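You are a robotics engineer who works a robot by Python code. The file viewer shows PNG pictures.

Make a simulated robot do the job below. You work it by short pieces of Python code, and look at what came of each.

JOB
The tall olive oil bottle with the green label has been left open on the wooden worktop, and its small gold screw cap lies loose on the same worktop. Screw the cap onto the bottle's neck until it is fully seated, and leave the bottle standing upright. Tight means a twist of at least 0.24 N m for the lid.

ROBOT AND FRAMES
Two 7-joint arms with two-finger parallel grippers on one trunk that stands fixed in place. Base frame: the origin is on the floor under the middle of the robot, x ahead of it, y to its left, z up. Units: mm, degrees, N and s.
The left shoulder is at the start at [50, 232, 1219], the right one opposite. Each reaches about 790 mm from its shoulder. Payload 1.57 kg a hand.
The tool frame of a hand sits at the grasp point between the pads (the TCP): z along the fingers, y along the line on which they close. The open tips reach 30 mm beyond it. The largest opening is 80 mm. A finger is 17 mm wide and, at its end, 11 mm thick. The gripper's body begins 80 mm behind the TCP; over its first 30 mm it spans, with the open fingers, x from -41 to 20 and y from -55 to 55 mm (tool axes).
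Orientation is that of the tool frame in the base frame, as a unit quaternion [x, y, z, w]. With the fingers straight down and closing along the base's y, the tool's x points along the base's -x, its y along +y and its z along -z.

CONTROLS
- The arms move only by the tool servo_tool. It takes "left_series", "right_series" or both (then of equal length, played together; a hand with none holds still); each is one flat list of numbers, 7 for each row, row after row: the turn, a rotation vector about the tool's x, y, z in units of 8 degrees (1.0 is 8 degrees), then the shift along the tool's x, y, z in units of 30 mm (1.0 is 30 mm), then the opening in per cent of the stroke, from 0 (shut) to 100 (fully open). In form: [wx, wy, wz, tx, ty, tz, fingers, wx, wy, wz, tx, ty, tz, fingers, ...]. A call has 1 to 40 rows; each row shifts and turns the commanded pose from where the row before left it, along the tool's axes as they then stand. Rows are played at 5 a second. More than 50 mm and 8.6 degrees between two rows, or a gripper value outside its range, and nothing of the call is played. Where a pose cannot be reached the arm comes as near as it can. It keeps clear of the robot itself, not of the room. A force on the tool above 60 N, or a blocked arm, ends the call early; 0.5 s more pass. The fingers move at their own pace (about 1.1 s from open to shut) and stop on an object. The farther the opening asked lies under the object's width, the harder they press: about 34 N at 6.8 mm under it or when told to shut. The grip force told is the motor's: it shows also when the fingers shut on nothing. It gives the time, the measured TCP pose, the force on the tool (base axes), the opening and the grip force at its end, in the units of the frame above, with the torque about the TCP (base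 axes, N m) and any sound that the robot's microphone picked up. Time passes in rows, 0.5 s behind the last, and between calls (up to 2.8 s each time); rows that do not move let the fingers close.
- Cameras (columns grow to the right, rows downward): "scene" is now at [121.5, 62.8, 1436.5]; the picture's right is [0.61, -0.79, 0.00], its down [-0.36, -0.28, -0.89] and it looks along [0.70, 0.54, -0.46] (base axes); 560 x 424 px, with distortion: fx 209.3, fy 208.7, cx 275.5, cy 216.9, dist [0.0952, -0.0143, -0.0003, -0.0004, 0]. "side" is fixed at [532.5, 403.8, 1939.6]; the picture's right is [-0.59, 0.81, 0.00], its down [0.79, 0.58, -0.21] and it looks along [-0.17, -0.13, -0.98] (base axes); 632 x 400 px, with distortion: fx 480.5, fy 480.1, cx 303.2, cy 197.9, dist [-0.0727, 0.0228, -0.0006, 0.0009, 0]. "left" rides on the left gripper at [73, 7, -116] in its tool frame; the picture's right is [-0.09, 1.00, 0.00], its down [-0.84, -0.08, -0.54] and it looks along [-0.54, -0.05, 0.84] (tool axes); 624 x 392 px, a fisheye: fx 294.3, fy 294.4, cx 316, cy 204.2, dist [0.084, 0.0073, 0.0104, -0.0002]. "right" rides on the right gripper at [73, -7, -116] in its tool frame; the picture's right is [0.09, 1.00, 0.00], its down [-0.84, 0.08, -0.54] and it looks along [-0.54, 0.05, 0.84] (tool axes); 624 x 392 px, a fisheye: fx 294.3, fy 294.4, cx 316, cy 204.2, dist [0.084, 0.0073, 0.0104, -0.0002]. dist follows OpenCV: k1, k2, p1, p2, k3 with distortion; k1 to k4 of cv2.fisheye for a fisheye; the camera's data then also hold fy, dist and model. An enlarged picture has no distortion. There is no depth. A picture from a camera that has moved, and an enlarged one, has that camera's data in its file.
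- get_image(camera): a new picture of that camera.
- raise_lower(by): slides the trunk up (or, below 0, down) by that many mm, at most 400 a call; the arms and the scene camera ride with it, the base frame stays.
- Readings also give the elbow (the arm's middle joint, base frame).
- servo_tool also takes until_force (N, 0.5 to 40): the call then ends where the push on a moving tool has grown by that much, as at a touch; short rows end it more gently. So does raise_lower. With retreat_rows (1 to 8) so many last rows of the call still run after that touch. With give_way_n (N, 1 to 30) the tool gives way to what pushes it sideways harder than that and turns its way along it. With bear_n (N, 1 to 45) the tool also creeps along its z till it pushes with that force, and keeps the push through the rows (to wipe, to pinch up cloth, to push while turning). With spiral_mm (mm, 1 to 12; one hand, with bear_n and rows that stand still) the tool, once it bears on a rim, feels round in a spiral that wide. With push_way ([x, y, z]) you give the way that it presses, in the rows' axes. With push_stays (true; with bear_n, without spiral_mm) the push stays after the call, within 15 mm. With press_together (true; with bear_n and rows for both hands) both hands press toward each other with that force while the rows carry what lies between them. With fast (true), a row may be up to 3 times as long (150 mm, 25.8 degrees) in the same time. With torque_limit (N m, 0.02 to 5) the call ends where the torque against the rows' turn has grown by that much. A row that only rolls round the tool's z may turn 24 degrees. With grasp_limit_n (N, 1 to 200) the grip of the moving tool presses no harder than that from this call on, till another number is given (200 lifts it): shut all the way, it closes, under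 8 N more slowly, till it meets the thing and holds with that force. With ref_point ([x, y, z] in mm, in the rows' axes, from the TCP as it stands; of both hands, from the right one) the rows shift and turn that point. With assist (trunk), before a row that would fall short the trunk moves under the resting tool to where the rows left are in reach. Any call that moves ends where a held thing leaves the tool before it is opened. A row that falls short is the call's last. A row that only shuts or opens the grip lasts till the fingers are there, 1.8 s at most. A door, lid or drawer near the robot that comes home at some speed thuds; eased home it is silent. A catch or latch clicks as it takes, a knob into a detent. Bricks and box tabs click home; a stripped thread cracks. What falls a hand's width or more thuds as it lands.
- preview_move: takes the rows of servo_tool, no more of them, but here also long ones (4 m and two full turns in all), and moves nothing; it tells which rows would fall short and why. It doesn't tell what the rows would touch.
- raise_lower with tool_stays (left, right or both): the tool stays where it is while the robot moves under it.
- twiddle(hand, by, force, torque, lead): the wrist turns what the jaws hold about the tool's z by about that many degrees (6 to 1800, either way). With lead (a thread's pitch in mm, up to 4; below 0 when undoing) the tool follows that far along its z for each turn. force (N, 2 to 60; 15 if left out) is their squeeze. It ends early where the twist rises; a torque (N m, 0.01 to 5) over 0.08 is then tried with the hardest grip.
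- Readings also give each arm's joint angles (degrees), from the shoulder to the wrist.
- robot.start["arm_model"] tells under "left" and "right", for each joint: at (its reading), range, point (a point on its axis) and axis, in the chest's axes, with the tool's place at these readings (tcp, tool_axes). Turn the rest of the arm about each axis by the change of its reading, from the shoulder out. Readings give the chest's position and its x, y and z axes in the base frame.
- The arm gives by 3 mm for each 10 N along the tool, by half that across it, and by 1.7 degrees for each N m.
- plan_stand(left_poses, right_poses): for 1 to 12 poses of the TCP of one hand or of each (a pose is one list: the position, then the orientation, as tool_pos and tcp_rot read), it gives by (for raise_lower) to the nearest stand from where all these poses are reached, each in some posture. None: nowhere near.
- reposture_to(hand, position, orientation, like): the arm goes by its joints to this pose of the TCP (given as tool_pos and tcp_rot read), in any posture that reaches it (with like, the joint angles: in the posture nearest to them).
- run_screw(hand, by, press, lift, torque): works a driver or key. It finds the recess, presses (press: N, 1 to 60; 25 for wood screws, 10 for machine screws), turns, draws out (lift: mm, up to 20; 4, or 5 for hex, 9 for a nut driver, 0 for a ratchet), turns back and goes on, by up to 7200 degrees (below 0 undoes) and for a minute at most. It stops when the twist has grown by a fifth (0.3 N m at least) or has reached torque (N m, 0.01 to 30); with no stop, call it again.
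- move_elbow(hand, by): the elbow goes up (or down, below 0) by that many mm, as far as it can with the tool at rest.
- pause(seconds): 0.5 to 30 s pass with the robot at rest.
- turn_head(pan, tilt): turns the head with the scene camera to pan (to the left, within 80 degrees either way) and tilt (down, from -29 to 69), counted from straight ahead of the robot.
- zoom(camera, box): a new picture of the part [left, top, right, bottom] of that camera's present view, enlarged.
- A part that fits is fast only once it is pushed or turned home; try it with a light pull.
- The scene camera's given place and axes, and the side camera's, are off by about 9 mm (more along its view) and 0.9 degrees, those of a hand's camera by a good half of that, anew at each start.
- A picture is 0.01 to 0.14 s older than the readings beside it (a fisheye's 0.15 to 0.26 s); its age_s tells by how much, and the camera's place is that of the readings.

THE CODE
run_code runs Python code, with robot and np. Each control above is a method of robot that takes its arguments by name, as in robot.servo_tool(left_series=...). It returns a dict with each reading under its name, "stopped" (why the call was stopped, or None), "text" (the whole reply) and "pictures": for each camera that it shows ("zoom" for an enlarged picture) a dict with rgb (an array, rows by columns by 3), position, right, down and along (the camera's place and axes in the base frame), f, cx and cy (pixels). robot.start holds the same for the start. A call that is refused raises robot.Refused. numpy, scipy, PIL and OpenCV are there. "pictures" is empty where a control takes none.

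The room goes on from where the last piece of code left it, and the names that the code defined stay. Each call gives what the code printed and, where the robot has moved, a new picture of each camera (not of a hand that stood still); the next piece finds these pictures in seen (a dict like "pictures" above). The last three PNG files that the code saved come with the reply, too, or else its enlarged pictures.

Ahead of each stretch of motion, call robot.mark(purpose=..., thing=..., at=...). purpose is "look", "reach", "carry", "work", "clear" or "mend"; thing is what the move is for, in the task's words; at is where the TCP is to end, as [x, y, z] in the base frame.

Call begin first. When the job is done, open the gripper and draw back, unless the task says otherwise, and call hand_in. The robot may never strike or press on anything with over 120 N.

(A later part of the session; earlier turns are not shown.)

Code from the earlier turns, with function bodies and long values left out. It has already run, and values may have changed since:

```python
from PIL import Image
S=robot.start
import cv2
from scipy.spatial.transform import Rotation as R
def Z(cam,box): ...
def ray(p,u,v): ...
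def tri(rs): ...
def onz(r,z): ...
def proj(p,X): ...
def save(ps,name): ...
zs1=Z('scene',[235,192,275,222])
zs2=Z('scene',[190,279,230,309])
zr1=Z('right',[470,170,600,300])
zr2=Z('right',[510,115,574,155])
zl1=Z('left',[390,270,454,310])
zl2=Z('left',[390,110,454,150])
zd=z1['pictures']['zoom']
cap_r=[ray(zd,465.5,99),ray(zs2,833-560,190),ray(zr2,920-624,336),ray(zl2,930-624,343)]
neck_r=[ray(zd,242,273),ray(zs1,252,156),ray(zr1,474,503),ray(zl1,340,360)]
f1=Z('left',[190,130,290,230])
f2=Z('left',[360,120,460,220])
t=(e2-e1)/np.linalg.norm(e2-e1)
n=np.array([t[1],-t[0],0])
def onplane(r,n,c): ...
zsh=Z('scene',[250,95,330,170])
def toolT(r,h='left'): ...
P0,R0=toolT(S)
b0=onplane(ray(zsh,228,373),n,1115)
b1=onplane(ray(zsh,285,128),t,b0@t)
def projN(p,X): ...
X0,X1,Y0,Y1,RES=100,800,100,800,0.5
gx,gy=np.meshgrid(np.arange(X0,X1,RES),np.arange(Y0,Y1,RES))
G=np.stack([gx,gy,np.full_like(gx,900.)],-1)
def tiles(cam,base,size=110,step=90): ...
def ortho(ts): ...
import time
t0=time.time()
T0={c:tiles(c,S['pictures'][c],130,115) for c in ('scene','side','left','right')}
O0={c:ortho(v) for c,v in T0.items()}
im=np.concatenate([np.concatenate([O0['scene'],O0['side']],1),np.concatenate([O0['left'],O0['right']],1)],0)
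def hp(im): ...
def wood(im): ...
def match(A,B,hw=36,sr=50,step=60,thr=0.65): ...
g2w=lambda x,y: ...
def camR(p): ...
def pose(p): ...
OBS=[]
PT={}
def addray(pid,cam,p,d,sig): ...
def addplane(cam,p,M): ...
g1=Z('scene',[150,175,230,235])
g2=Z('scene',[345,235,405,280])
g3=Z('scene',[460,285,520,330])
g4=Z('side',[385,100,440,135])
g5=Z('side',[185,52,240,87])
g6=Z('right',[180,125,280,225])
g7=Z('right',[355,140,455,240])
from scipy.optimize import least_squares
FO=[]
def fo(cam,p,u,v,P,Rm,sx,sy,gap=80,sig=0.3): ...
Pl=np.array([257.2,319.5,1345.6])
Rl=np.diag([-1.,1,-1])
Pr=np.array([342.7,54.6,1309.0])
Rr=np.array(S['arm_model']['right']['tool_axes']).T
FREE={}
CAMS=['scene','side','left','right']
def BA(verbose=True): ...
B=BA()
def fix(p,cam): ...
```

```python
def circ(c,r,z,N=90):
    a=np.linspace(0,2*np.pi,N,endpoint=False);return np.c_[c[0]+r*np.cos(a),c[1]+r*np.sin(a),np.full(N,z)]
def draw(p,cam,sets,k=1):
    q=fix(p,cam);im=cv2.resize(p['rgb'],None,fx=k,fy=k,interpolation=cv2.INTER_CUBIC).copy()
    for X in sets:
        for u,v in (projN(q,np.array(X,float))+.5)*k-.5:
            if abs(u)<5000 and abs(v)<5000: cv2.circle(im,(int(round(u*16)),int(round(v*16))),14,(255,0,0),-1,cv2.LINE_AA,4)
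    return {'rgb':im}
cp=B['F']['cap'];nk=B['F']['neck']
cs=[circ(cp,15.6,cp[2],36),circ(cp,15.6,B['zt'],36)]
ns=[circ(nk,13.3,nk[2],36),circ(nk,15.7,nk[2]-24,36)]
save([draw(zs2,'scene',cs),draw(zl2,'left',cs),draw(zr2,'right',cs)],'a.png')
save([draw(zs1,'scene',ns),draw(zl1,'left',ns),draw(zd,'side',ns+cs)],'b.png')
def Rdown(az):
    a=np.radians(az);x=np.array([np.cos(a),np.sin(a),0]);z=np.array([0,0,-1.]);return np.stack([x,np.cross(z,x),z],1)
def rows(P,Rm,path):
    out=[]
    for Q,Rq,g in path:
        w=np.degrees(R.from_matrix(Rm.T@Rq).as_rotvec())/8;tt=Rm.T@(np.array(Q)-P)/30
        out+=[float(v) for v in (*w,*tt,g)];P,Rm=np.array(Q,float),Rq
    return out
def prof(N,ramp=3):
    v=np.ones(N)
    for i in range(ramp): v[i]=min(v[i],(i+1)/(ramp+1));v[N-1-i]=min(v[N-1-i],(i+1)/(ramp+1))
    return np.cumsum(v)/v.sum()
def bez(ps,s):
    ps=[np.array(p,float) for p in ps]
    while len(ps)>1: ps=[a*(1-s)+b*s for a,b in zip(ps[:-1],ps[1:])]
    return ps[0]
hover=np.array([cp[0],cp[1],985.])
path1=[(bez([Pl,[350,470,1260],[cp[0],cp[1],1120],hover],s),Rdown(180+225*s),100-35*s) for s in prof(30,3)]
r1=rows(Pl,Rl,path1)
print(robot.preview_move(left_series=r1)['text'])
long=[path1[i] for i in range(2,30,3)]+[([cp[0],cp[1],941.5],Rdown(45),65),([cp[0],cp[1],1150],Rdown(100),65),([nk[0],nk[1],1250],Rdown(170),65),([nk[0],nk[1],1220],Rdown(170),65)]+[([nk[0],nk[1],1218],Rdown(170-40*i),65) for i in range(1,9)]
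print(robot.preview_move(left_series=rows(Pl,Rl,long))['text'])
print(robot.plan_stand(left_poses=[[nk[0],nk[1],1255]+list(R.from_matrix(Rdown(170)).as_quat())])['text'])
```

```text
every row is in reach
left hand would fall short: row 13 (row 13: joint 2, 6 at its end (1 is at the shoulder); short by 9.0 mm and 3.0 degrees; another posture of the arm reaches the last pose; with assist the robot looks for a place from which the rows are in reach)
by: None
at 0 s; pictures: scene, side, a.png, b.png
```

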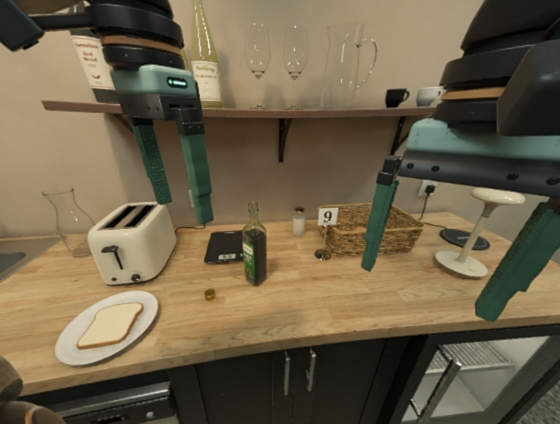

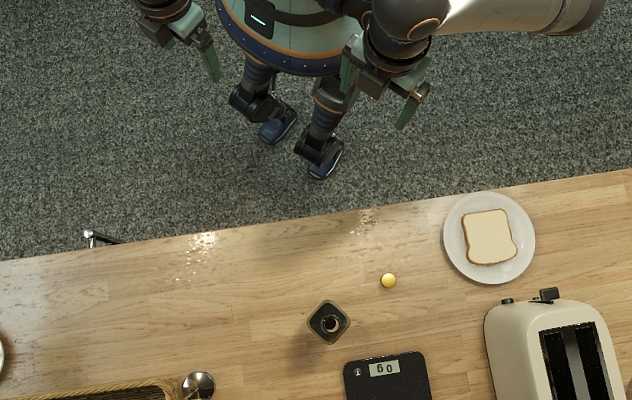

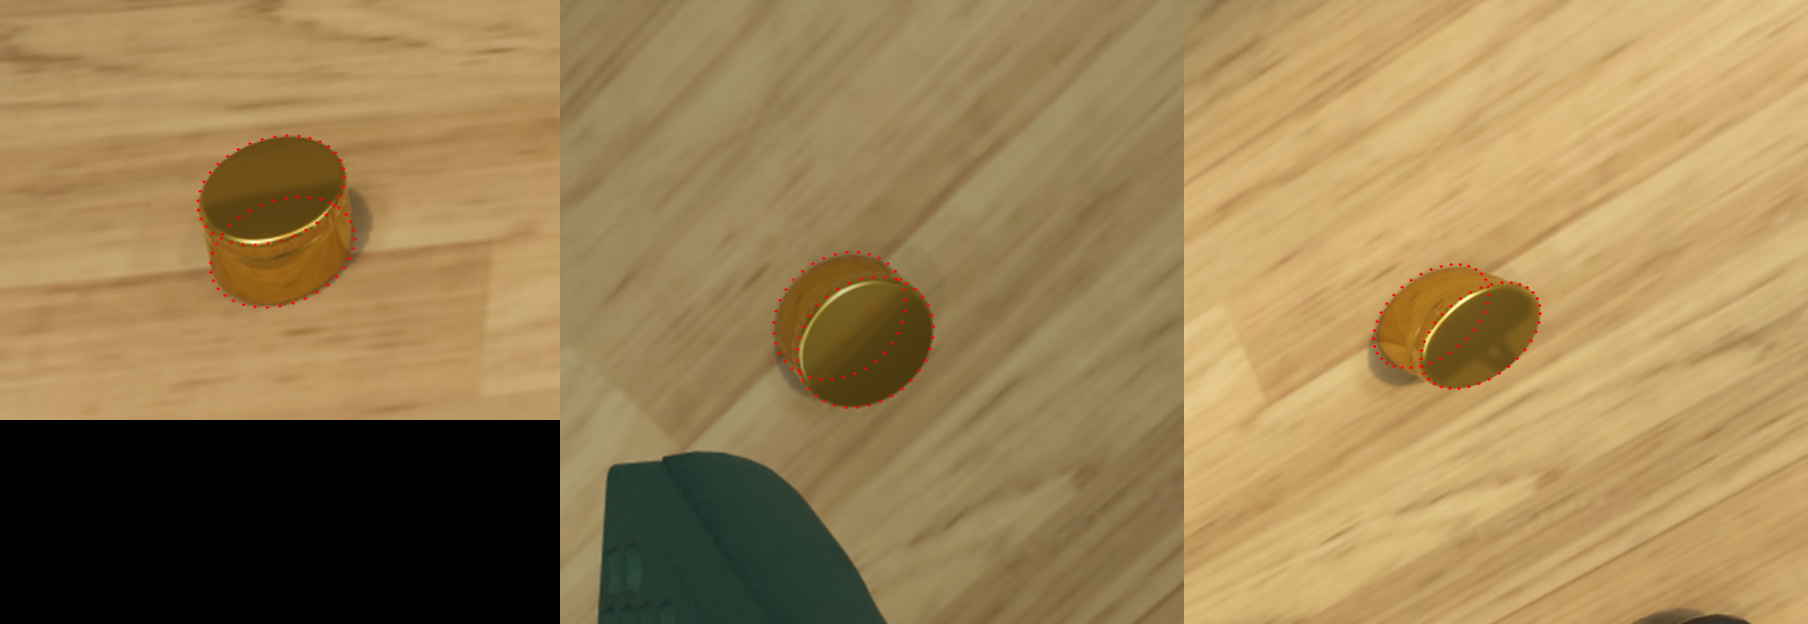

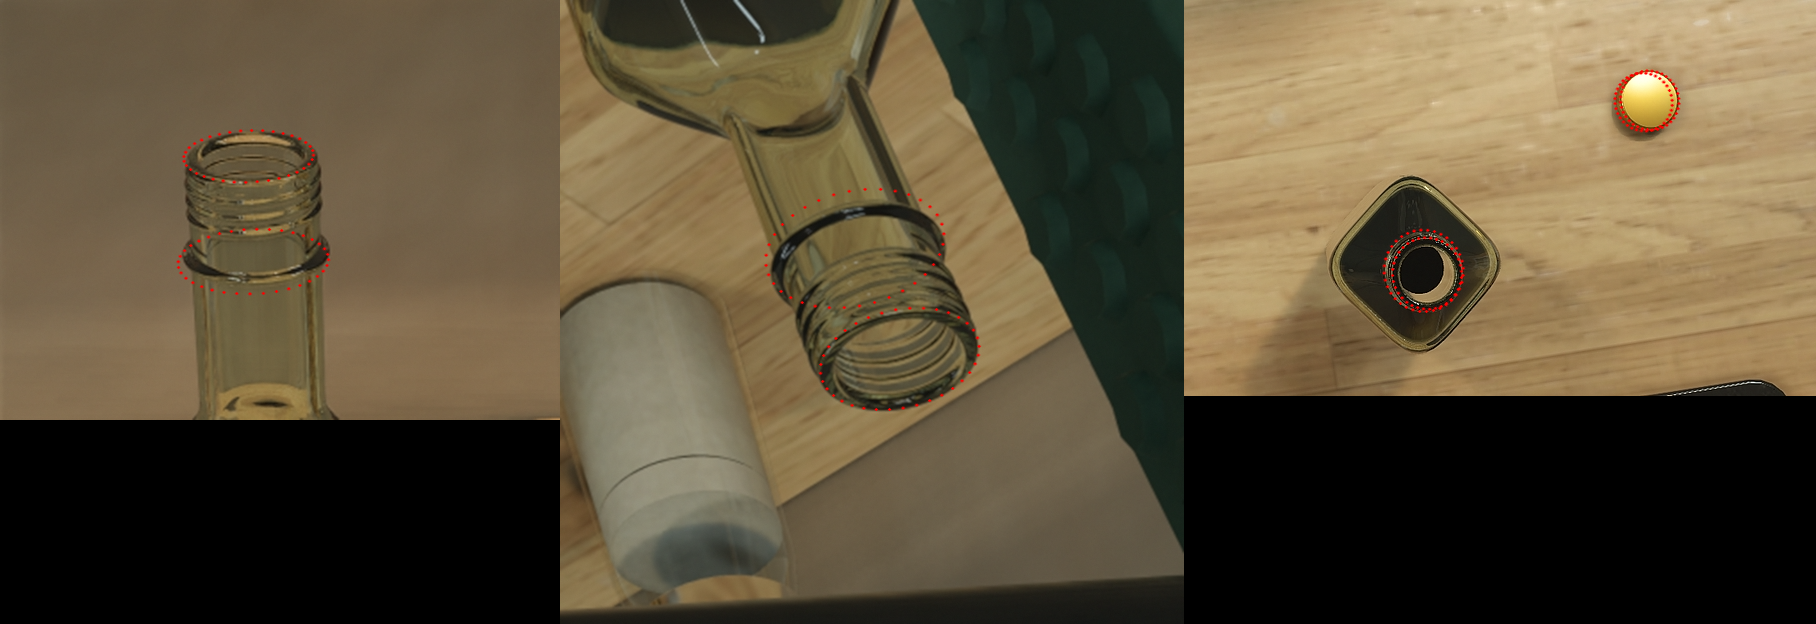

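```python
AM=S['arm_model']['left']
def fk(q,AM=AM):
    T=np.eye(4);pts=[]
    for i in range(7):
        p=np.array(AM['point'][i]);a=np.array(AM['axis'][i]);a=a/np.linalg.norm(a)
        pts.append(T[:3,:3]@p+T[:3,3])
        M=R.from_rotvec(a*np.radians(q[i]-AM['at'][i])).as_matrix();E=np.eye(4);E[:3,:3]=M;E[:3,3]=p-M@p;T=T@E
    return T[:3,:3]@np.array(AM['tcp'])+T[:3,3],T[:3,:3]@np.array(AM['tool_axes']).T,pts
lo,hi=np.array(AM['range']).T
def ik(P,Rm,chest,q0,j2=None):
    def f(q):
        p,M,_=fk(q);r=[*(p+chest-P),*(np.degrees(R.from_matrix(M.T@Rm).as_rotvec())*3)]
        m=np.minimum(q-lo,hi-q)
        return np.r_[r,0.3/(m+1)] if j2 is None else np.r_[r,q[1]-j2]
    s=least_squares(f,np.clip(q0,lo+.5,hi-.5),bounds=(lo,hi));return s.x,np.abs(s.fun[:6]).max()
ch=np.array(S['chest position'])
for up in (0,50):
    for z in (1215,1230,1245,1260):
        print(up,z,ik(np.array([nk[0],nk[1],z]),Rdown(160),ch+[0,0,up],[-50,140,20,30,-40,105,140]),ik(np.array([nk[0],nk[1],z]),Rdown(160),ch+[0,0,up],[125,30,-130,30,-40,105,140]))
print(ik(np.array([cp[0],cp[1],941]),Rdown(45),ch,[-50,110,20,80,-40,70,40]))
print(ik(np.array([cp[0],cp[1],941]),Rdown(45),ch,[100,70,-100,80,-40,70,40]))
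for z in (1200,1220,1235,1245):
    print(z,robot.plan_stand(left_poses=[[nk[0],nk[1],z]+list(R.from_matrix(Rdown(160)).as_quat())])['text'])
```

```text
0 1215 (array([-59.69, 143.31,  63.83,  30.52, -71.7 , 107.02, 151.02]), np.float64(0.00049178267574765)) (array([ 123.3 ,   35.14, -128.7 ,   30.5 ,  -61.28,  104.29,  149.78]), np.float64(2.2788985665050216e-05))
0 1230 (array([-62.21, 145.77,  75.78,  23.95, -82.42, 111.54, 148.3 ]), np.float64(0.005543456167670283)) (array([ 123.04,   31.89, -131.22,   23.91,  -58.91,  106.69,  146.48]), np.float64(6.075082880657673e-05))
0 1245 (array([-63.52, 147.  ,  88.77,  21.24, -94.69, 114.74, 146.92]), np.float64(1.6654019618189815)) (array([ 119.2 ,   25.28, -136.17,    7.99,  -54.32,  111.63,  138.83]), np.float64(0.09899184758990032))
0 1260 (array([-61.63, 147.  ,  87.34,  21.66, -93.71, 115.  , 147.18]), np.float64(4.294388793145547)) (array([ 120.54,   25.14, -132.3 ,    7.89,  -58.58,  112.37,  138.97]), np.float64(2.39505815328846))
50 1215 (array([-56.59, 139.42,  47.77,  43.25, -59.69,  95.85, 154.9 ]), np.float64(6.576276367861438e-05)) (array([ 120.82,   42.1 , -124.15,   43.24,  -65.88,   98.12,  156.08]), np.float64(6.172871443377392e-06))
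50 1230 (array([-57.11, 140.2 ,  51.4 ,  40.26, -62.11,  98.94, 154.16]), np.float64(9.050126232015658e-05)) (array([ 121.8 ,   40.41, -125.04,   40.24,  -64.88,   99.89,  154.64]), np.float64(4.81463728941676e-06))
50 1245 (array([-57.92, 141.25,  55.73,  36.67, -65.21, 102.2 , 153.12]), np.float64(0.00014763414341585244)) (array([ 122.65,   38.42, -126.32,   36.66,  -63.58,  101.69,  152.87]), np.float64(9.269475096406449e-06))
50 1260 (array([-59.14, 142.7 ,  61.39,  32.26, -69.65, 105.74, 151.65]), np.float64(0.0003296923306581336)) (array([ 123.21,   36.05, -128.02,   32.24,  -61.92,  103.6 ,  150.65]), np.float64(1.7822800986853887e-05))
(array([-40.88, 113.98,   7.65,  86.93, -66.43,  57.36,  45.34]), np.float64(2.0946897620888194e-06))
(array([ 65.14,  81.83, -74.47,  86.92, -92.97,  80.73,  49.86]), np.float64(6.716705153171258e-07))
1200 by: None
1220 by: None
1235 by: None
1245 by: None
at 0 s; pictures: scene, side
```

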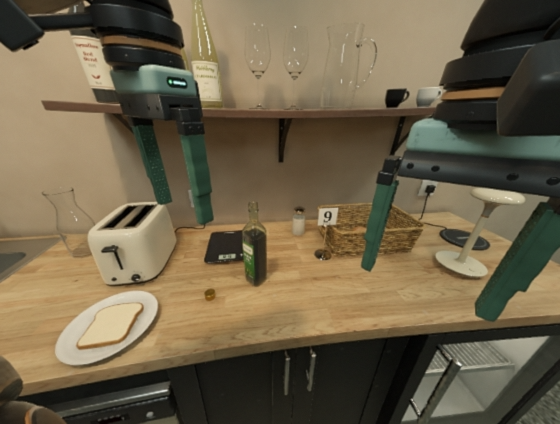

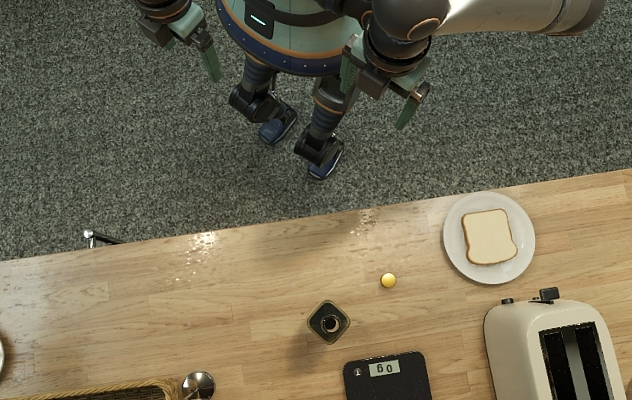

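```python
robot.mark(purpose='reach',thing='gold screw cap',at=[float(cp[0]),float(cp[1]),941.5])
m1=robot.servo_tool(left_series=r1)
print(m1['text'])
```

```text
time_s: 6.4
left_tool_pos: [389.7, 517.3, 985.5]
left_tcp_rot: [0.923, 0.384, -0.001, -0.001]
left_force: [-0.3, -0.7, 0.1]
left_moment: [-0.01, -0.02, -0.03]
left_finger_gap: 52.1
left_grip_force: 0.0
left_joint angles: [-34.8, 135.8, -15.7, 88.4, -33.2, 46.7, 28.1]
left_elbow: [182.3, 440.2, 1378.9]
right_tool_pos: [344.5, 55.2, 1309.4]
right_tcp_rot: [0.001, 1.0, 0.0, 0.0]
right_force: [0.3, 0.4, -0.3]
right_moment: [0.01, 0.0, 0.02]
right_finger_gap: 80.0
right_grip_force: 0.2
right_joint angles: [135.2, -2.0, -89.4, 65.9, -47.2, 105.8, -105.5]
right_elbow: [257.8, -203.4, 1428.4]
left joints allow a turn about the tool's z of: [220.0, -160.0]
trunk travel left (down, up): [-387.0, 55.0]
chest position: [-0.3, -0.5, 1220.0]
chest axes: [[1.0, 0.0, -0.0001], [0.0, 1.0, -0.0001], [0.0001, 0.0001, 1.0]]
head pan, tilt: [37.6, 27.2]
at 6 s; pictures: scene, left, side
```

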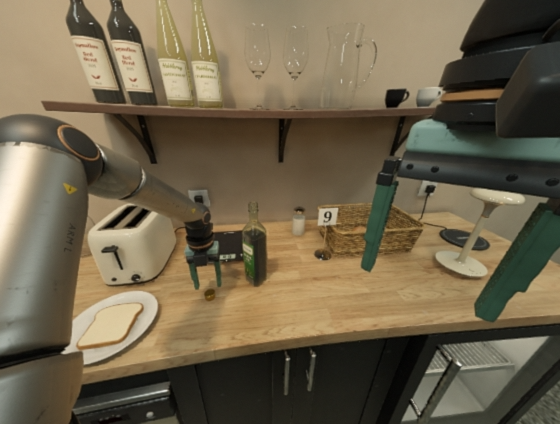

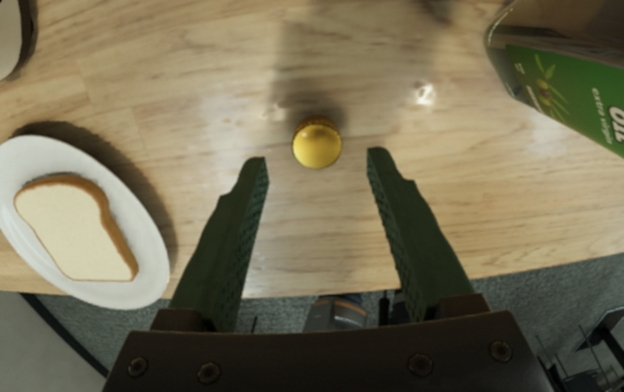

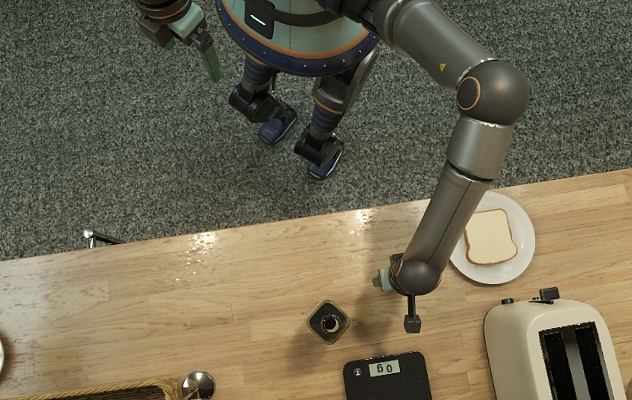

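```python
h1=Z('left',[235,95,405,215]); h1s=Z('scene',[180,262,236,304])
P1,R1=toolT(m1)
o,Rc=pose(h1); print('cam in tool',R1.T@(o-P1), R1.T@Rc, R0.T@camR(f1))
def fingers(P,Rm,gap):
    return [P+Rm@np.array([sx*B['w'],sy*(gap/2+B['g']),B['tz']]) for sx in (1,-1) for sy in (1,-1)]
cs=[circ(cp,15,cp[2],36),circ(cp,15,B['zt'],36),fingers(P1,R1,52)]
save([draw(h1,'left',cs,2)],'a.png');save([draw(h1s,'scene',cs,2)],'b.png')
T1=[Z('left',b) for b in ([60,0,260,200],[220,0,420,200],[380,20,580,220],[220,120,420,320],[400,120,600,320])]
O1=ortho(T1);Image.fromarray(O1).resize((700,700)).save('c.png')
```

```text
cam in tool [  73.6     6.92 -118.2 ] [[-0.09 -0.84 -0.54]
 [ 1.   -0.08 -0.05]
 [-0.   -0.54  0.84]] [[-0.09 -0.84 -0.54]
 [ 1.   -0.08 -0.05]
 [ 0.   -0.54  0.84]]
at 6 s; pictures: a.png, b.png, c.png
```

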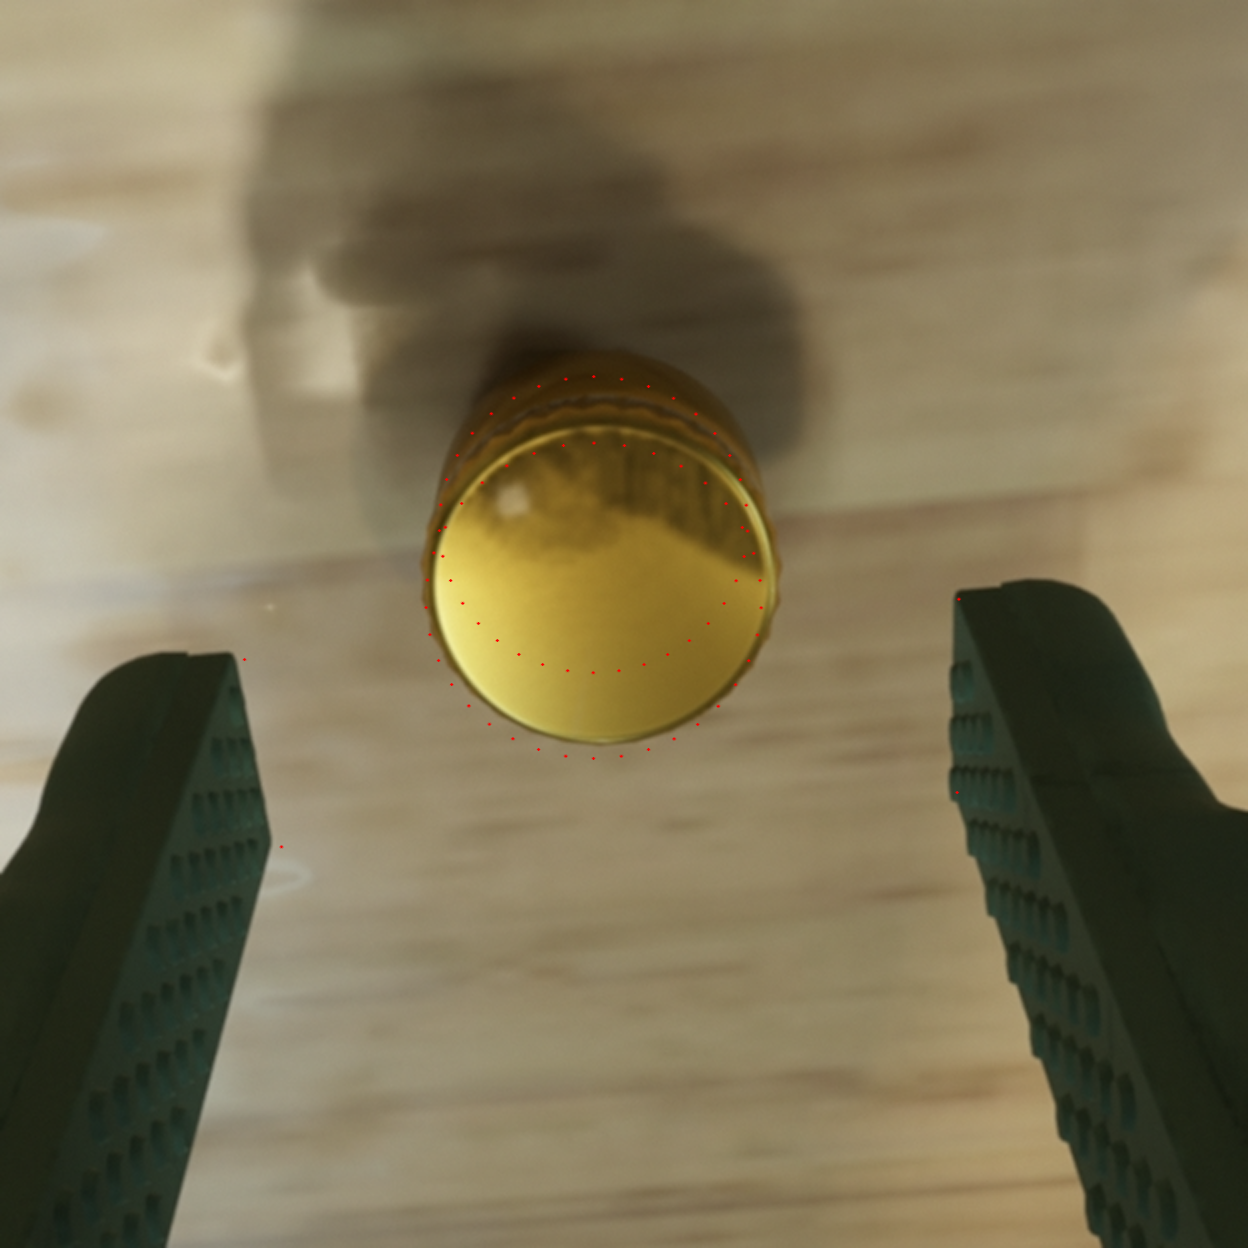

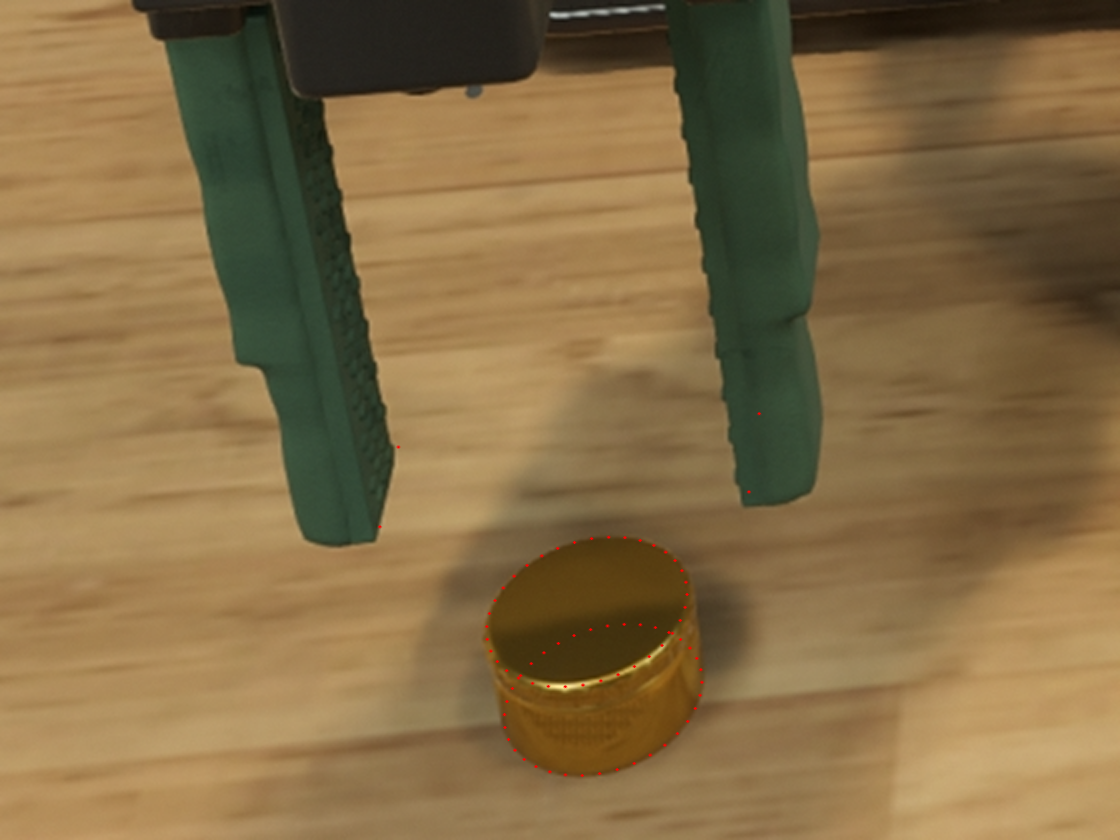

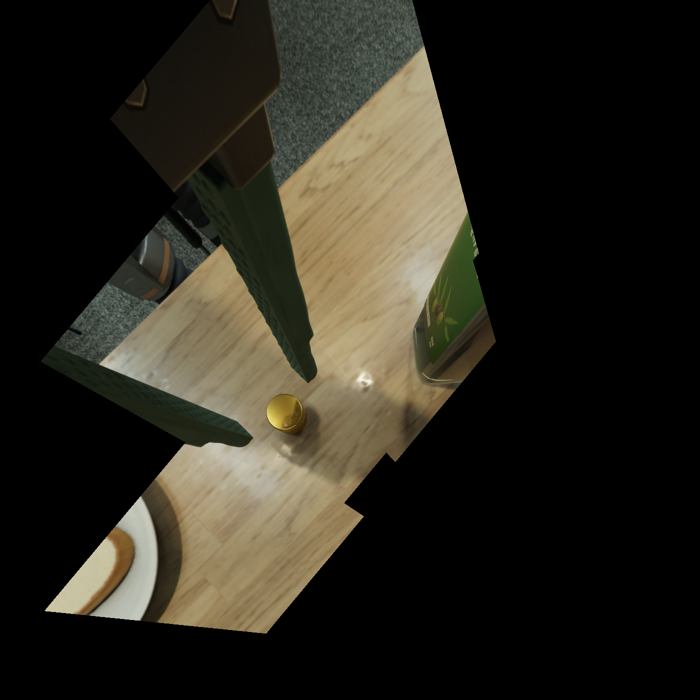

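```python
ZT=B['zt'];G[...,2]=ZT
g2w=lambda x,y:np.array([X0+x*RES,Y0+y*RES,ZT])
def wood(im):
    h=cv2.cvtColor(cv2.GaussianBlur(im,(0,0),2),cv2.COLOR_RGB2HSV)
    return (h[...,0]>10)&(h[...,0]<26)&(h[...,1]>45)&(h[...,1]<165)&(h[...,2]>95)&((G@n)>495)
# views: name -> dict(kind, init pose)
EXT0={'left':(np.array([73,7,-116.5]),R.from_matrix([Rl.T@camR(f1),R1.T@camR(h1)]).mean().as_matrix()),'right':(np.array([73,-7,-116.5]),Rr.T@camR(g6))}
TOOL={'L0':(Pl,Rl),'R0':(Pr,Rr)}
def camtool(p,h='left'):
    o,Rc=pose(p);Rm=Rc@EXT0[h][1].T;return o-Rm@EXT0[h][0],Rm
print(camtool(h1)[0],P1,hover,fk(m1['left_joint angles'])[0]+[-1,0,1219.3])
TOOL['L1']=((camtool(h1)[0]+P1+hover)/3,Rdown(45.1))
FIXC={'side':pose(zd),'scene':pose(zs1)}
OB2=[];PT2={};FO2=[];FREE2=dict(B['F'])
def camdir(p,u,v):
    d=np.array([(u-p['cx'])/p['f'],(v-p['cy'])/p['f'],1]);return d/np.linalg.norm(d)
def dirto(q,X):
    o,Rc=pose(q);d=Rc.T@(X-o);return d/np.linalg.norm(d),np.linalg.norm(d)
sideq=[fix(p,'side') for p in T0['side']];Oside=ortho(sideq)
def addview(view,qs,step=60):
    O=ortho(qs);M=match(Oside,O,sr=14+36,step=step,thr=0.6)
    A_=np.array(list(M.keys()),float);B_=np.array([v[:2] for v in M.values()])
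    H,inl=cv2.findHomography(A_,B_,cv2.RANSAC,1.3);print(view,len(M),inl.sum(),np.median(B_-A_,0)*RES)
    for (k,(xb,yb,c)),i in zip(M.items(),inl[:,0]):
        if not i: continue
        if k not in PT2:
            PT2[k]=g2w(*k);d,L=dirto(sideq[0],PT2[k]);OB2.append((k,'side',d,.2/L))
        d,L=dirto(qs[0],g2w(xb,yb));OB2.append((k,view,d,.2/L))
for v,c in (('scene','scene'),('L0','left'),('R0','right')): addview(v,[fix(p,c) for p in T0[c]])
addview('L1',[fix(p,'left') for p in T1])
for nm,l in (('cap',(('side',zd,465.5,99),('scene',zs2,273,190),('R0',zr2,296,336),('L0',zl2,306,343),('L1',h1,603.5/2,583.5/2))),('neck',(('side',zd,242,273),('scene',zs1,252,156),('R0',zr1,474,503),('L0',zl1,340,360)))):
    for v,p,u_,v_ in l: OB2.append((nm,v,camdir(p,u_,v_),.3/np.linalg.norm(FREE2[nm]-p['position'])))
def fo2(view,p,u,v,tool,sx,sy,gap=80,sig=.25): FO2.append((view,camdir(p,u,v),tool,sx,sy,gap,sig))
fo2('scene',g1,82,212,'L0',1,1);fo2('scene',g1,157,189,'L0',-1,1)
fo2('scene',g2,241,342,'R0',1,1);fo2('scene',g3,162,287,'R0',1,-1);fo2('scene',g3,158,178,'R0',-1,-1)
fo2('side',g4,107,307,'L0',-1,1,sig=1)
for p,u,v,sx,sy in ((f1,321,196,1,-1),(f1,361,353,-1,-1),(f2,197,188,1,1),(f2,187,352,-1,1)): fo2('L0',p,u,v,'L0',sx,sy)
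for p,u,v,sx,sy in ((g6,361,207,1,-1),(g6,374,360,-1,-1),(g7,216,185,1,1),(g7,178,340,-1,1)): fo2('R0',p,u,v,'R0',sx,sy)
for u,v,sx,sy in ((233,653,1,-1),(271,841,-1,-1),(956,591,1,1)): fo2('L1',h1,u/2,v/2,'L1',sx,sy,52)
for u,v,sx,sy in ((394,460,1,-1),(376,541,-1,-1),(743,506,-1,1)): fo2('scene',h1s,u/2,v/2,'L1',sx,sy,52,.4)
def mv(PR,c):
    return PR[0]+PR[1]@c[:3],PR[1]@R.from_rotvec(np.radians(c[3:])).as_matrix()
def BA2():
    ks=list(PT2);fk_=list(FREE2);idx={k:i for i,k in enumerate(ks+fk_)};tn=list(TOOL);fn=list(FIXC);vn=tn+fn
    pi=np.array([idx[o[0]] for o in OB2]);vi=np.array([vn.index(o[1]) for o in OB2]);dd=np.array([o[2] for o in OB2]);sg=np.array([o[3] for o in OB2])
    k0=16+6*len(vn);k1=k0+3*len(fk_)
    def st(x):
        E={h:mv(EXT0[h],x[6*i:6*i+6]) for i,h in enumerate(('left','right'))};V=x[16:k0].reshape(-1,6)
        TT={k:mv(TOOL[k],V[i]) for i,k in enumerate(tn)};CC={}
        for k,(P,M) in TT.items():
            e=E['left' if k[0]=='L' else 'right'];CC[k]=(P+M@e[0],M@e[1])
        for i,k in enumerate(fn): CC[k]=mv(FIXC[k],V[len(tn)+i])
        return E,TT,CC,V
    def res(x,split=False):
        E,TT,CC,V=st(x);zt,w,g,tz=x[12:16];Q=x[k1:].reshape(-1,2)
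        Xs=np.concatenate([np.c_[Q,np.full(len(Q),zt)],x[k0:k1].reshape(-1,3)])
        o=np.array([CC[k][0] for k in vn])[vi];M=np.array([CC[k][1] for k in vn])[vi]
        v=Xs[pi]-o;v/=np.linalg.norm(v,axis=1)[:,None];r1=(v-np.einsum('nij,nj->ni',M,dd))/sg[:,None]
        r2=np.array([np.cross(TT[t_][0]+TT[t_][1]@[sx*w,sy*(gap/2+g),tz]-CC[vw][0],CC[vw][1]@d)/sig for vw,d,t_,sx,sy,gap,sig in FO2])
        r3=np.concatenate([(x[:12].reshape(2,6)/[3,3,5,.35,.35,.35]).ravel(),[(w-8.4)/.5,(g-.8)/.8,(tz-30)/.5],(V[:len(tn)]/[.7,.7,.7,.08,.08,.08]).ravel(),(V[len(tn):]/[5,5,8,.55,.55,.55]).ravel()])
        return (r1,r2,r3) if split else np.concatenate([r1.ravel(),r2.ravel(),r3])
    x0=np.concatenate([np.zeros(12),[ZT,8.3,1,30],np.zeros(6*len(vn)),np.ravel([FREE2[k] for k in fk_]),np.ravel([PT2[k][:2] for k in ks])])
    s=least_squares(res,x0,x_scale='jac',max_nfev=10);s=least_squares(res,s.x,loss='soft_l1',f_scale=1.5,x_scale='jac',max_nfev=15)
    sd_=np.sqrt(np.diag(np.linalg.inv(s.jac.T@s.jac)));E,TT,CC,V=st(s.x);r1,r2,r3=res(s.x,True)
    print('ext',s.x[:12],sd_[:6],'\nzt,w,g,tz',s.x[12:16],sd_[12:16],'rms',r1.std())
    for k,v in zip(vn,V): print(k,v,TT[k][0] if k in TT else '')
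    F=dict(zip(fk_,s.x[k0:k1].reshape(-1,3)));print(F,'\nfing',np.linalg.norm(r2,axis=1))
    return dict(E=E,T=TT,C=CC,F=F,zt=s.x[12],w=s.x[13],g=s.x[14],tz=s.x[15])
B2=BA2()
P,M=B2['T']['L1'];print('cap in tool',M.T@(B2['F']['cap']-P),'world',B2['F']['cap']-P)
```

```text
[390.07 517.9  987.15] [389.7 517.3 985.5] [387.61 517.05 985.  ] [388.18 515.95 984.72]
scene 157 141 [ 0.02 -0.01]
L0 140 131 [ 0.02 -0.01]
R0 118 95 [ 0.04 -0.01]
L1 34 25 [4.18 0.59]
ext [-1.37  1.64  5.92 -0.27  0.16 -0.03  2.55 -1.28  7.69  0.35 -0.22  0.29] [0.29 0.35 0.56 0.07 0.1  0.11] 
zt,w,g,tz [908.97   8.13   1.06  29.97] [0.96 0.08 0.12 0.49] rms 0.36339879846138745
L0 [-0.53  0.21 -0.04 -0.12 -0.01 -0.18] [ 257.73  319.71 1345.64]
R0 [-0.43  0.08 -0.55 -0.01  0.01  0.04] [ 343.13   54.68 1309.55]
L1 [-1.43 -0.37  0.76  0.06 -0.    0.41] [387.86 516.67 985.12]
side [ 1.53 -4.26  0.19  0.06 -0.19 -0.24] 
scene [-2.21 -7.71  6.95 -0.2   0.64 -0.25] 
{'cap': array([388.02, 516.98, 928.4 ]), 'neck': array([ 530.75,  455.02, 1197.63])} 
fing [1.34 0.48 1.34 0.5  0.31 0.76 0.82 0.64 0.64 1.76 0.51 2.33 0.42 0.94
 0.24 0.28 0.2  1.55 2.22 0.93]
cap in tool [ 0.33 -0.04 56.71] world [  0.16   0.31 -56.71]
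at 6 s; pictures: none, as the robot has not moved
```

```python
cmdP=hover.copy();cmdR=Rdown(45)
tg=cmdP+[0.15,0.25,-43.0]
path=[(cmdP+(tg-cmdP)*s,cmdR,65-10*s) for s in (0.25,0.6,0.88,1.0)]+[(tg,cmdR,55),(tg,cmdR,0)]
robot.mark(purpose='reach',thing='gold screw cap',at=[float(v) for v in tg])
m2=robot.servo_tool(left_series=rows(cmdP,cmdR,path));cmdP=tg
print(m2['text'])
h2=Z('left',[245,110,395,230]); h2s=Z('scene',[184,272,236,311]); h2r=Z('right',[512,108,572,168])
save([h2,h2s,h2r],'a.png')
```

```text
time_s: 8.0
left_tool_pos: [389.9, 516.7, 940.8]
left_tcp_rot: [0.923, 0.384, -0.001, -0.001]
left_force: [0.2, -0.8, 0.4]
left_mean force: [0.11, 0.05, 0.03]
left_moment: [-0.04, 0.0, 0.01]
left_finger_gap: 31.5
left_grip_force: 34.1
left_joint angles: [-42.9, 133.8, -12.6, 86.7, -33.9, 41.6, 28.5]
left_elbow: [199.1, 447.9, 1354.5]
right_tool_pos: [344.3, 55.2, 1309.5]
right_tcp_rot: [0.001, 1.0, 0.0, 0.0]
right_force: [-0.3, -0.4, -0.5]
right_mean force: [0.16, 0.13, -0.17]
right_moment: [0.0, -0.01, 0.02]
right_finger_gap: 80.0
right_grip_force: 0.1
right_joint angles: [135.2, -2.0, -89.4, 65.9, -47.2, 105.8, -105.5]
right_elbow: [257.8, -203.4, 1428.4]
left joints allow a turn about the tool's z of: [220.0, -160.0]
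trunk travel left (down, up): [-387.0, 55.0]
chest position: [-0.4, -0.6, 1220.0]
chest axes: [[1.0, 0.0, 0.0], [0.0, 1.0, 0.0], [0.0, 0.0, 1.0]]
head pan, tilt: [37.6, 27.2]
at 8 s; pictures: scene, left, side, a.png
```

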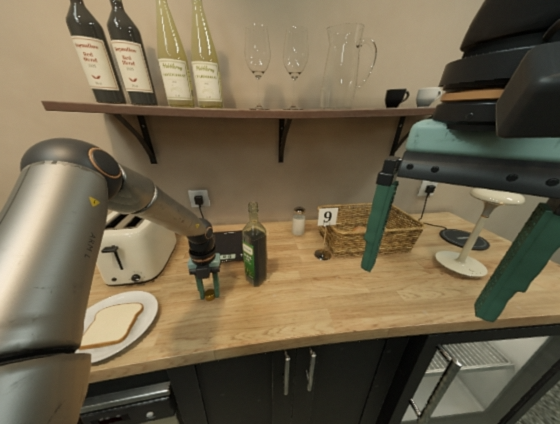

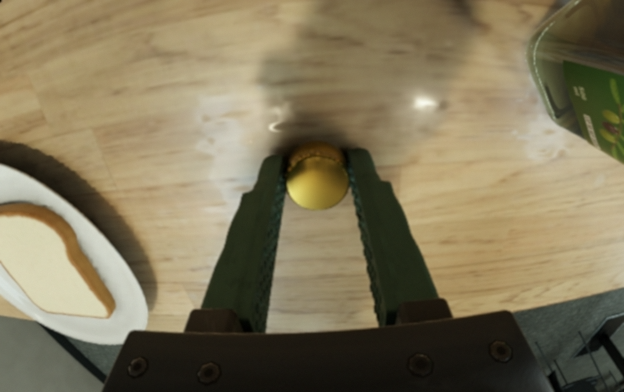

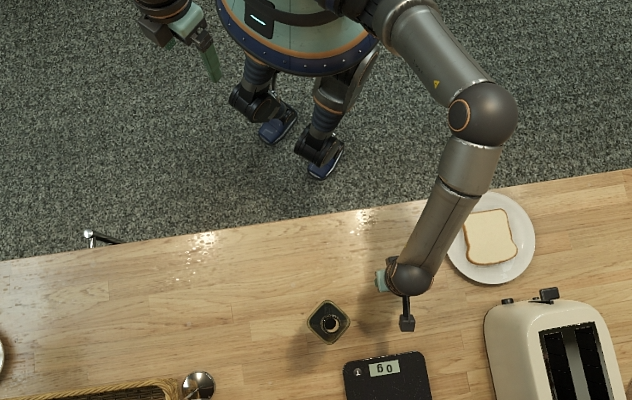

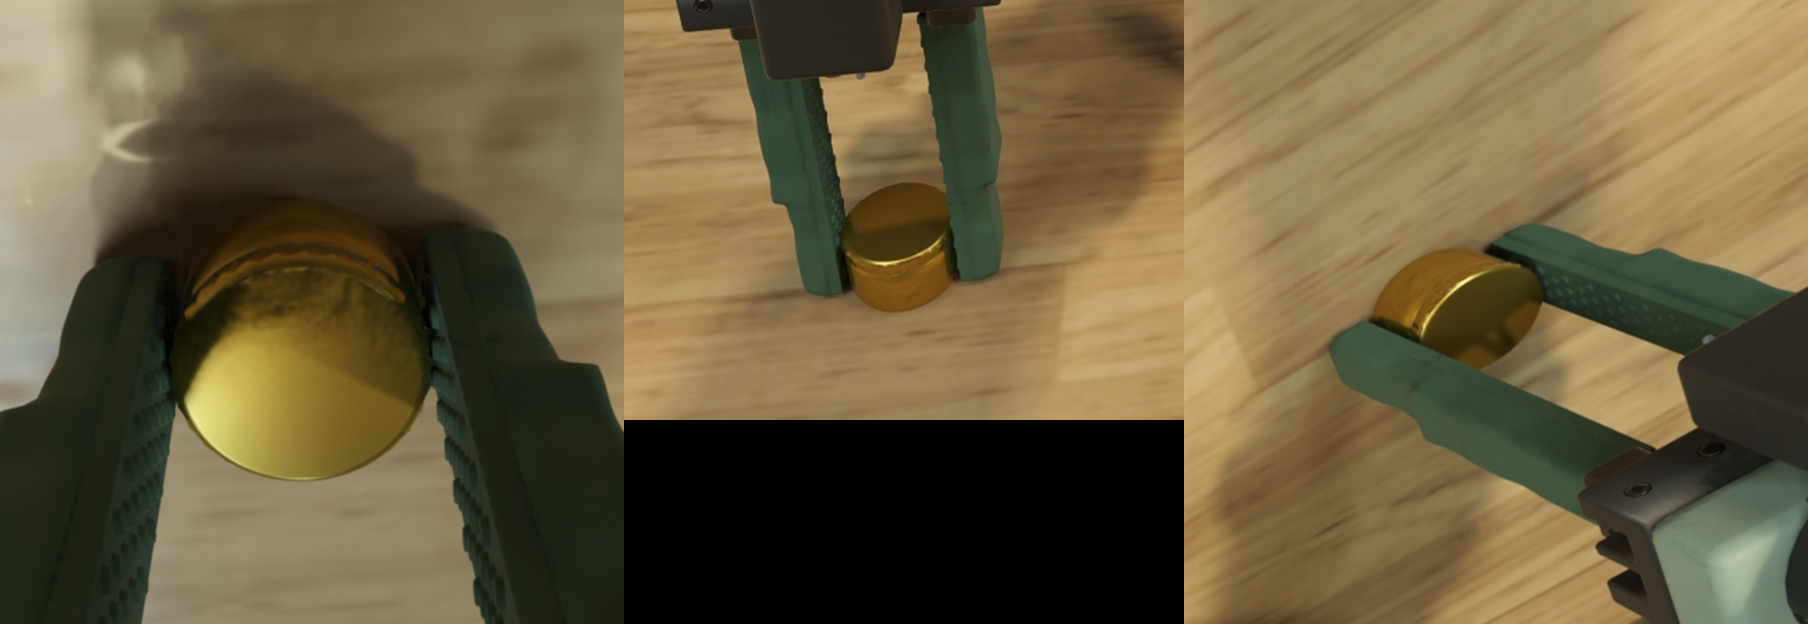

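```python
nk=B2['F']['neck']
over=np.array([nk[0]-0.2,nk[1]+0.3,1243.])
robot.mark(purpose='carry',thing='gold screw cap',at=[float(over[0]),float(over[1]),1220.])
m3=robot.raise_lower(by=52)
print(m3['text'])
cmdP=cmdP+[0,0,52]
def arcpath(ctrl,N,ramp=3):
    ss=np.linspace(0,1,400);pts=np.array([bez(ctrl,s) for s in ss]);L=np.r_[0,np.cumsum(np.linalg.norm(np.diff(pts,axis=0),axis=1))];L/=L[-1]
    return [(bez(ctrl,np.interp(s,L,ss)),s) for s in prof(N,ramp)]
path3=[(p,Rdown(45+120*s),0) for p,s in arcpath([cmdP,[400,512,1170],[440,495,1275],[510,464,1258],over],18,3)]
for p,_,_ in path3: print(p,np.linalg.norm(p[:2]-nk[:2]).round(1))
r3=rows(cmdP,cmdR,path3)
print(robot.preview_move(left_series=r3)['text'])
```

```text
time_s: 9.2
left_tool_pos: [390.6, 517.2, 991.3]
left_tcp_rot: [0.923, 0.385, -0.002, -0.001]
left_force: [1.2, 0.0, 0.3]
left_moment: [0.01, -0.01, 0.0]
left_finger_gap: 31.4
left_grip_force: 34.2
left_joint angles: [-42.7, 133.1, -12.0, 86.7, -35.3, 41.9, 29.3]
left_elbow: [199.7, 449.9, 1402.3]
right_tool_pos: [343.7, 54.3, 1361.0]
right_tcp_rot: [0.001, 1.0, 0.0, 0.0]
right_force: [0.2, 0.3, -0.3]
right_moment: [0.0, 0.0, 0.0]
right_finger_gap: 80.0
right_grip_force: 0.1
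right_joint angles: [135.1, -1.9, -89.4, 66.0, -47.2, 105.8, -105.5]
right_elbow: [255.9, -201.1, 1481.1]
trunk travel left (down, up): [-439.0, 3.0]
chest position: [0.2, 0.6, 1271.4]
chest axes: [[1.0, 0.0, -0.0003], [0.0, 1.0, -0.0001], [0.0003, 0.0001, 1.0]]
head pan, tilt: [37.6, 27.2]
[388.17 517.13 999.69] 155.5
[ 389.07  516.74 1011.05] 154.5
[ 390.62  516.07 1028.07] 152.8
[ 393.14  514.99 1050.71] 150.1
[ 396.22  513.66 1073.27] 146.8
[ 399.97  512.05 1095.71] 142.7
[ 404.51  510.09 1117.98] 137.7
[ 409.99  507.73 1139.99] 131.8
[ 416.62  504.86 1161.62] 124.5
[ 424.7   501.36 1182.65] 115.7
[ 434.6   497.07 1202.73] 104.9
[ 446.84  491.74 1221.2 ] 91.6
[ 461.97  485.15 1236.88] 75.1
[ 480.22  477.19 1247.84] 55.2
[ 500.68  468.25 1251.91] 32.9
[ 516.2   461.5  1249.77] 15.9
[ 526.    457.26 1245.83] 5.3
[ 530.55  455.32 1243.  ] 0.4
every row is in reach
at 9 s; pictures: scene, right, left, side
```

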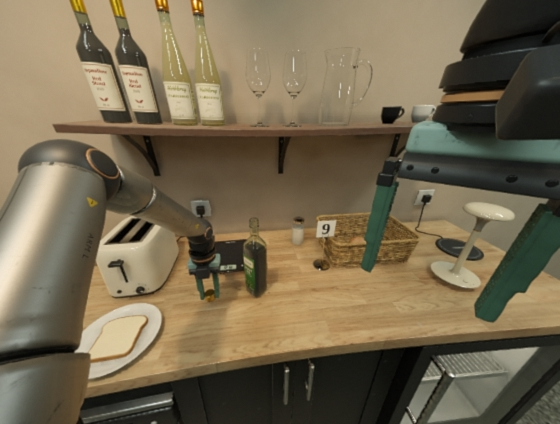

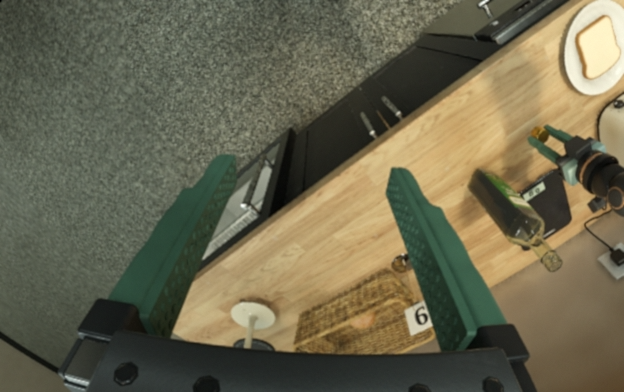

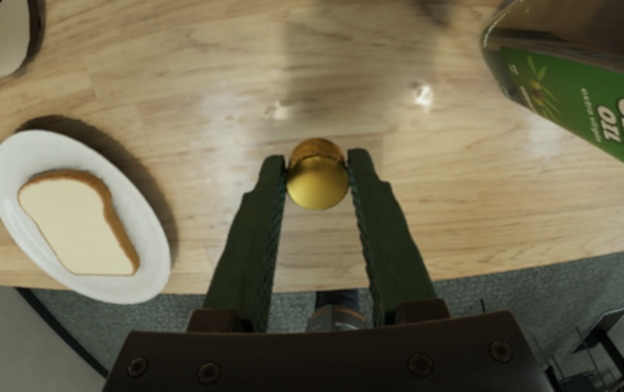

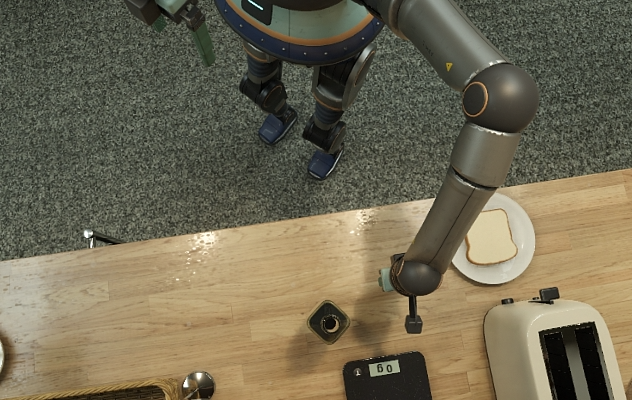

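```python
ref_side=Z('side',[290,285,390,355])
m4=robot.servo_tool(left_series=r3);cmdP=over.copy();cmdR=Rdown(165)
print(m4['text'])
h4=Z('left',[245,95,395,225]); h4s=Z('scene',[228,198,280,237]); h4r=Z('right',[525,235,595,305])
save([h4,h4s,h4r],'a.png')
```

```text
time_s: 13.2
left_tool_pos: [531.2, 454.8, 1242.3]
left_tcp_rot: [0.129, 0.992, 0.001, -0.001]
left_force: [1.2, 0.1, 0.4]
left_moment: [0.0, -0.03, -0.03]
left_finger_gap: 31.4
left_grip_force: 34.3
left_joint angles: [-51.4, 146.8, 27.1, 37.9, -41.5, 94.6, 153.6]
left_elbow: [259.1, 387.7, 1416.4]
right_tool_pos: [343.6, 55.5, 1360.7]
right_tcp_rot: [0.0, 1.0, 0.0, 0.001]
right_force: [0.4, 0.0, 0.3]
right_moment: [0.01, 0.0, 0.0]
right_finger_gap: 80.0
right_grip_force: 0.2
right_joint angles: [135.2, -2.0, -89.3, 65.9, -47.2, 105.8, -105.5]
right_elbow: [255.9, -201.1, 1481.1]
left joints allow a turn about the tool's z of: [330.0, -10.0]
trunk travel left (down, up): [-439.0, 3.0]
chest position: [-0.1, 0.5, 1271.4]
chest axes: [[1.0, 0.0, 0.0], [0.0, 1.0, 0.0], [0.0, 0.0, 1.0]]
head pan, tilt: [37.6, 27.2]
at 13 s; pictures: scene, left, side, a.png
```

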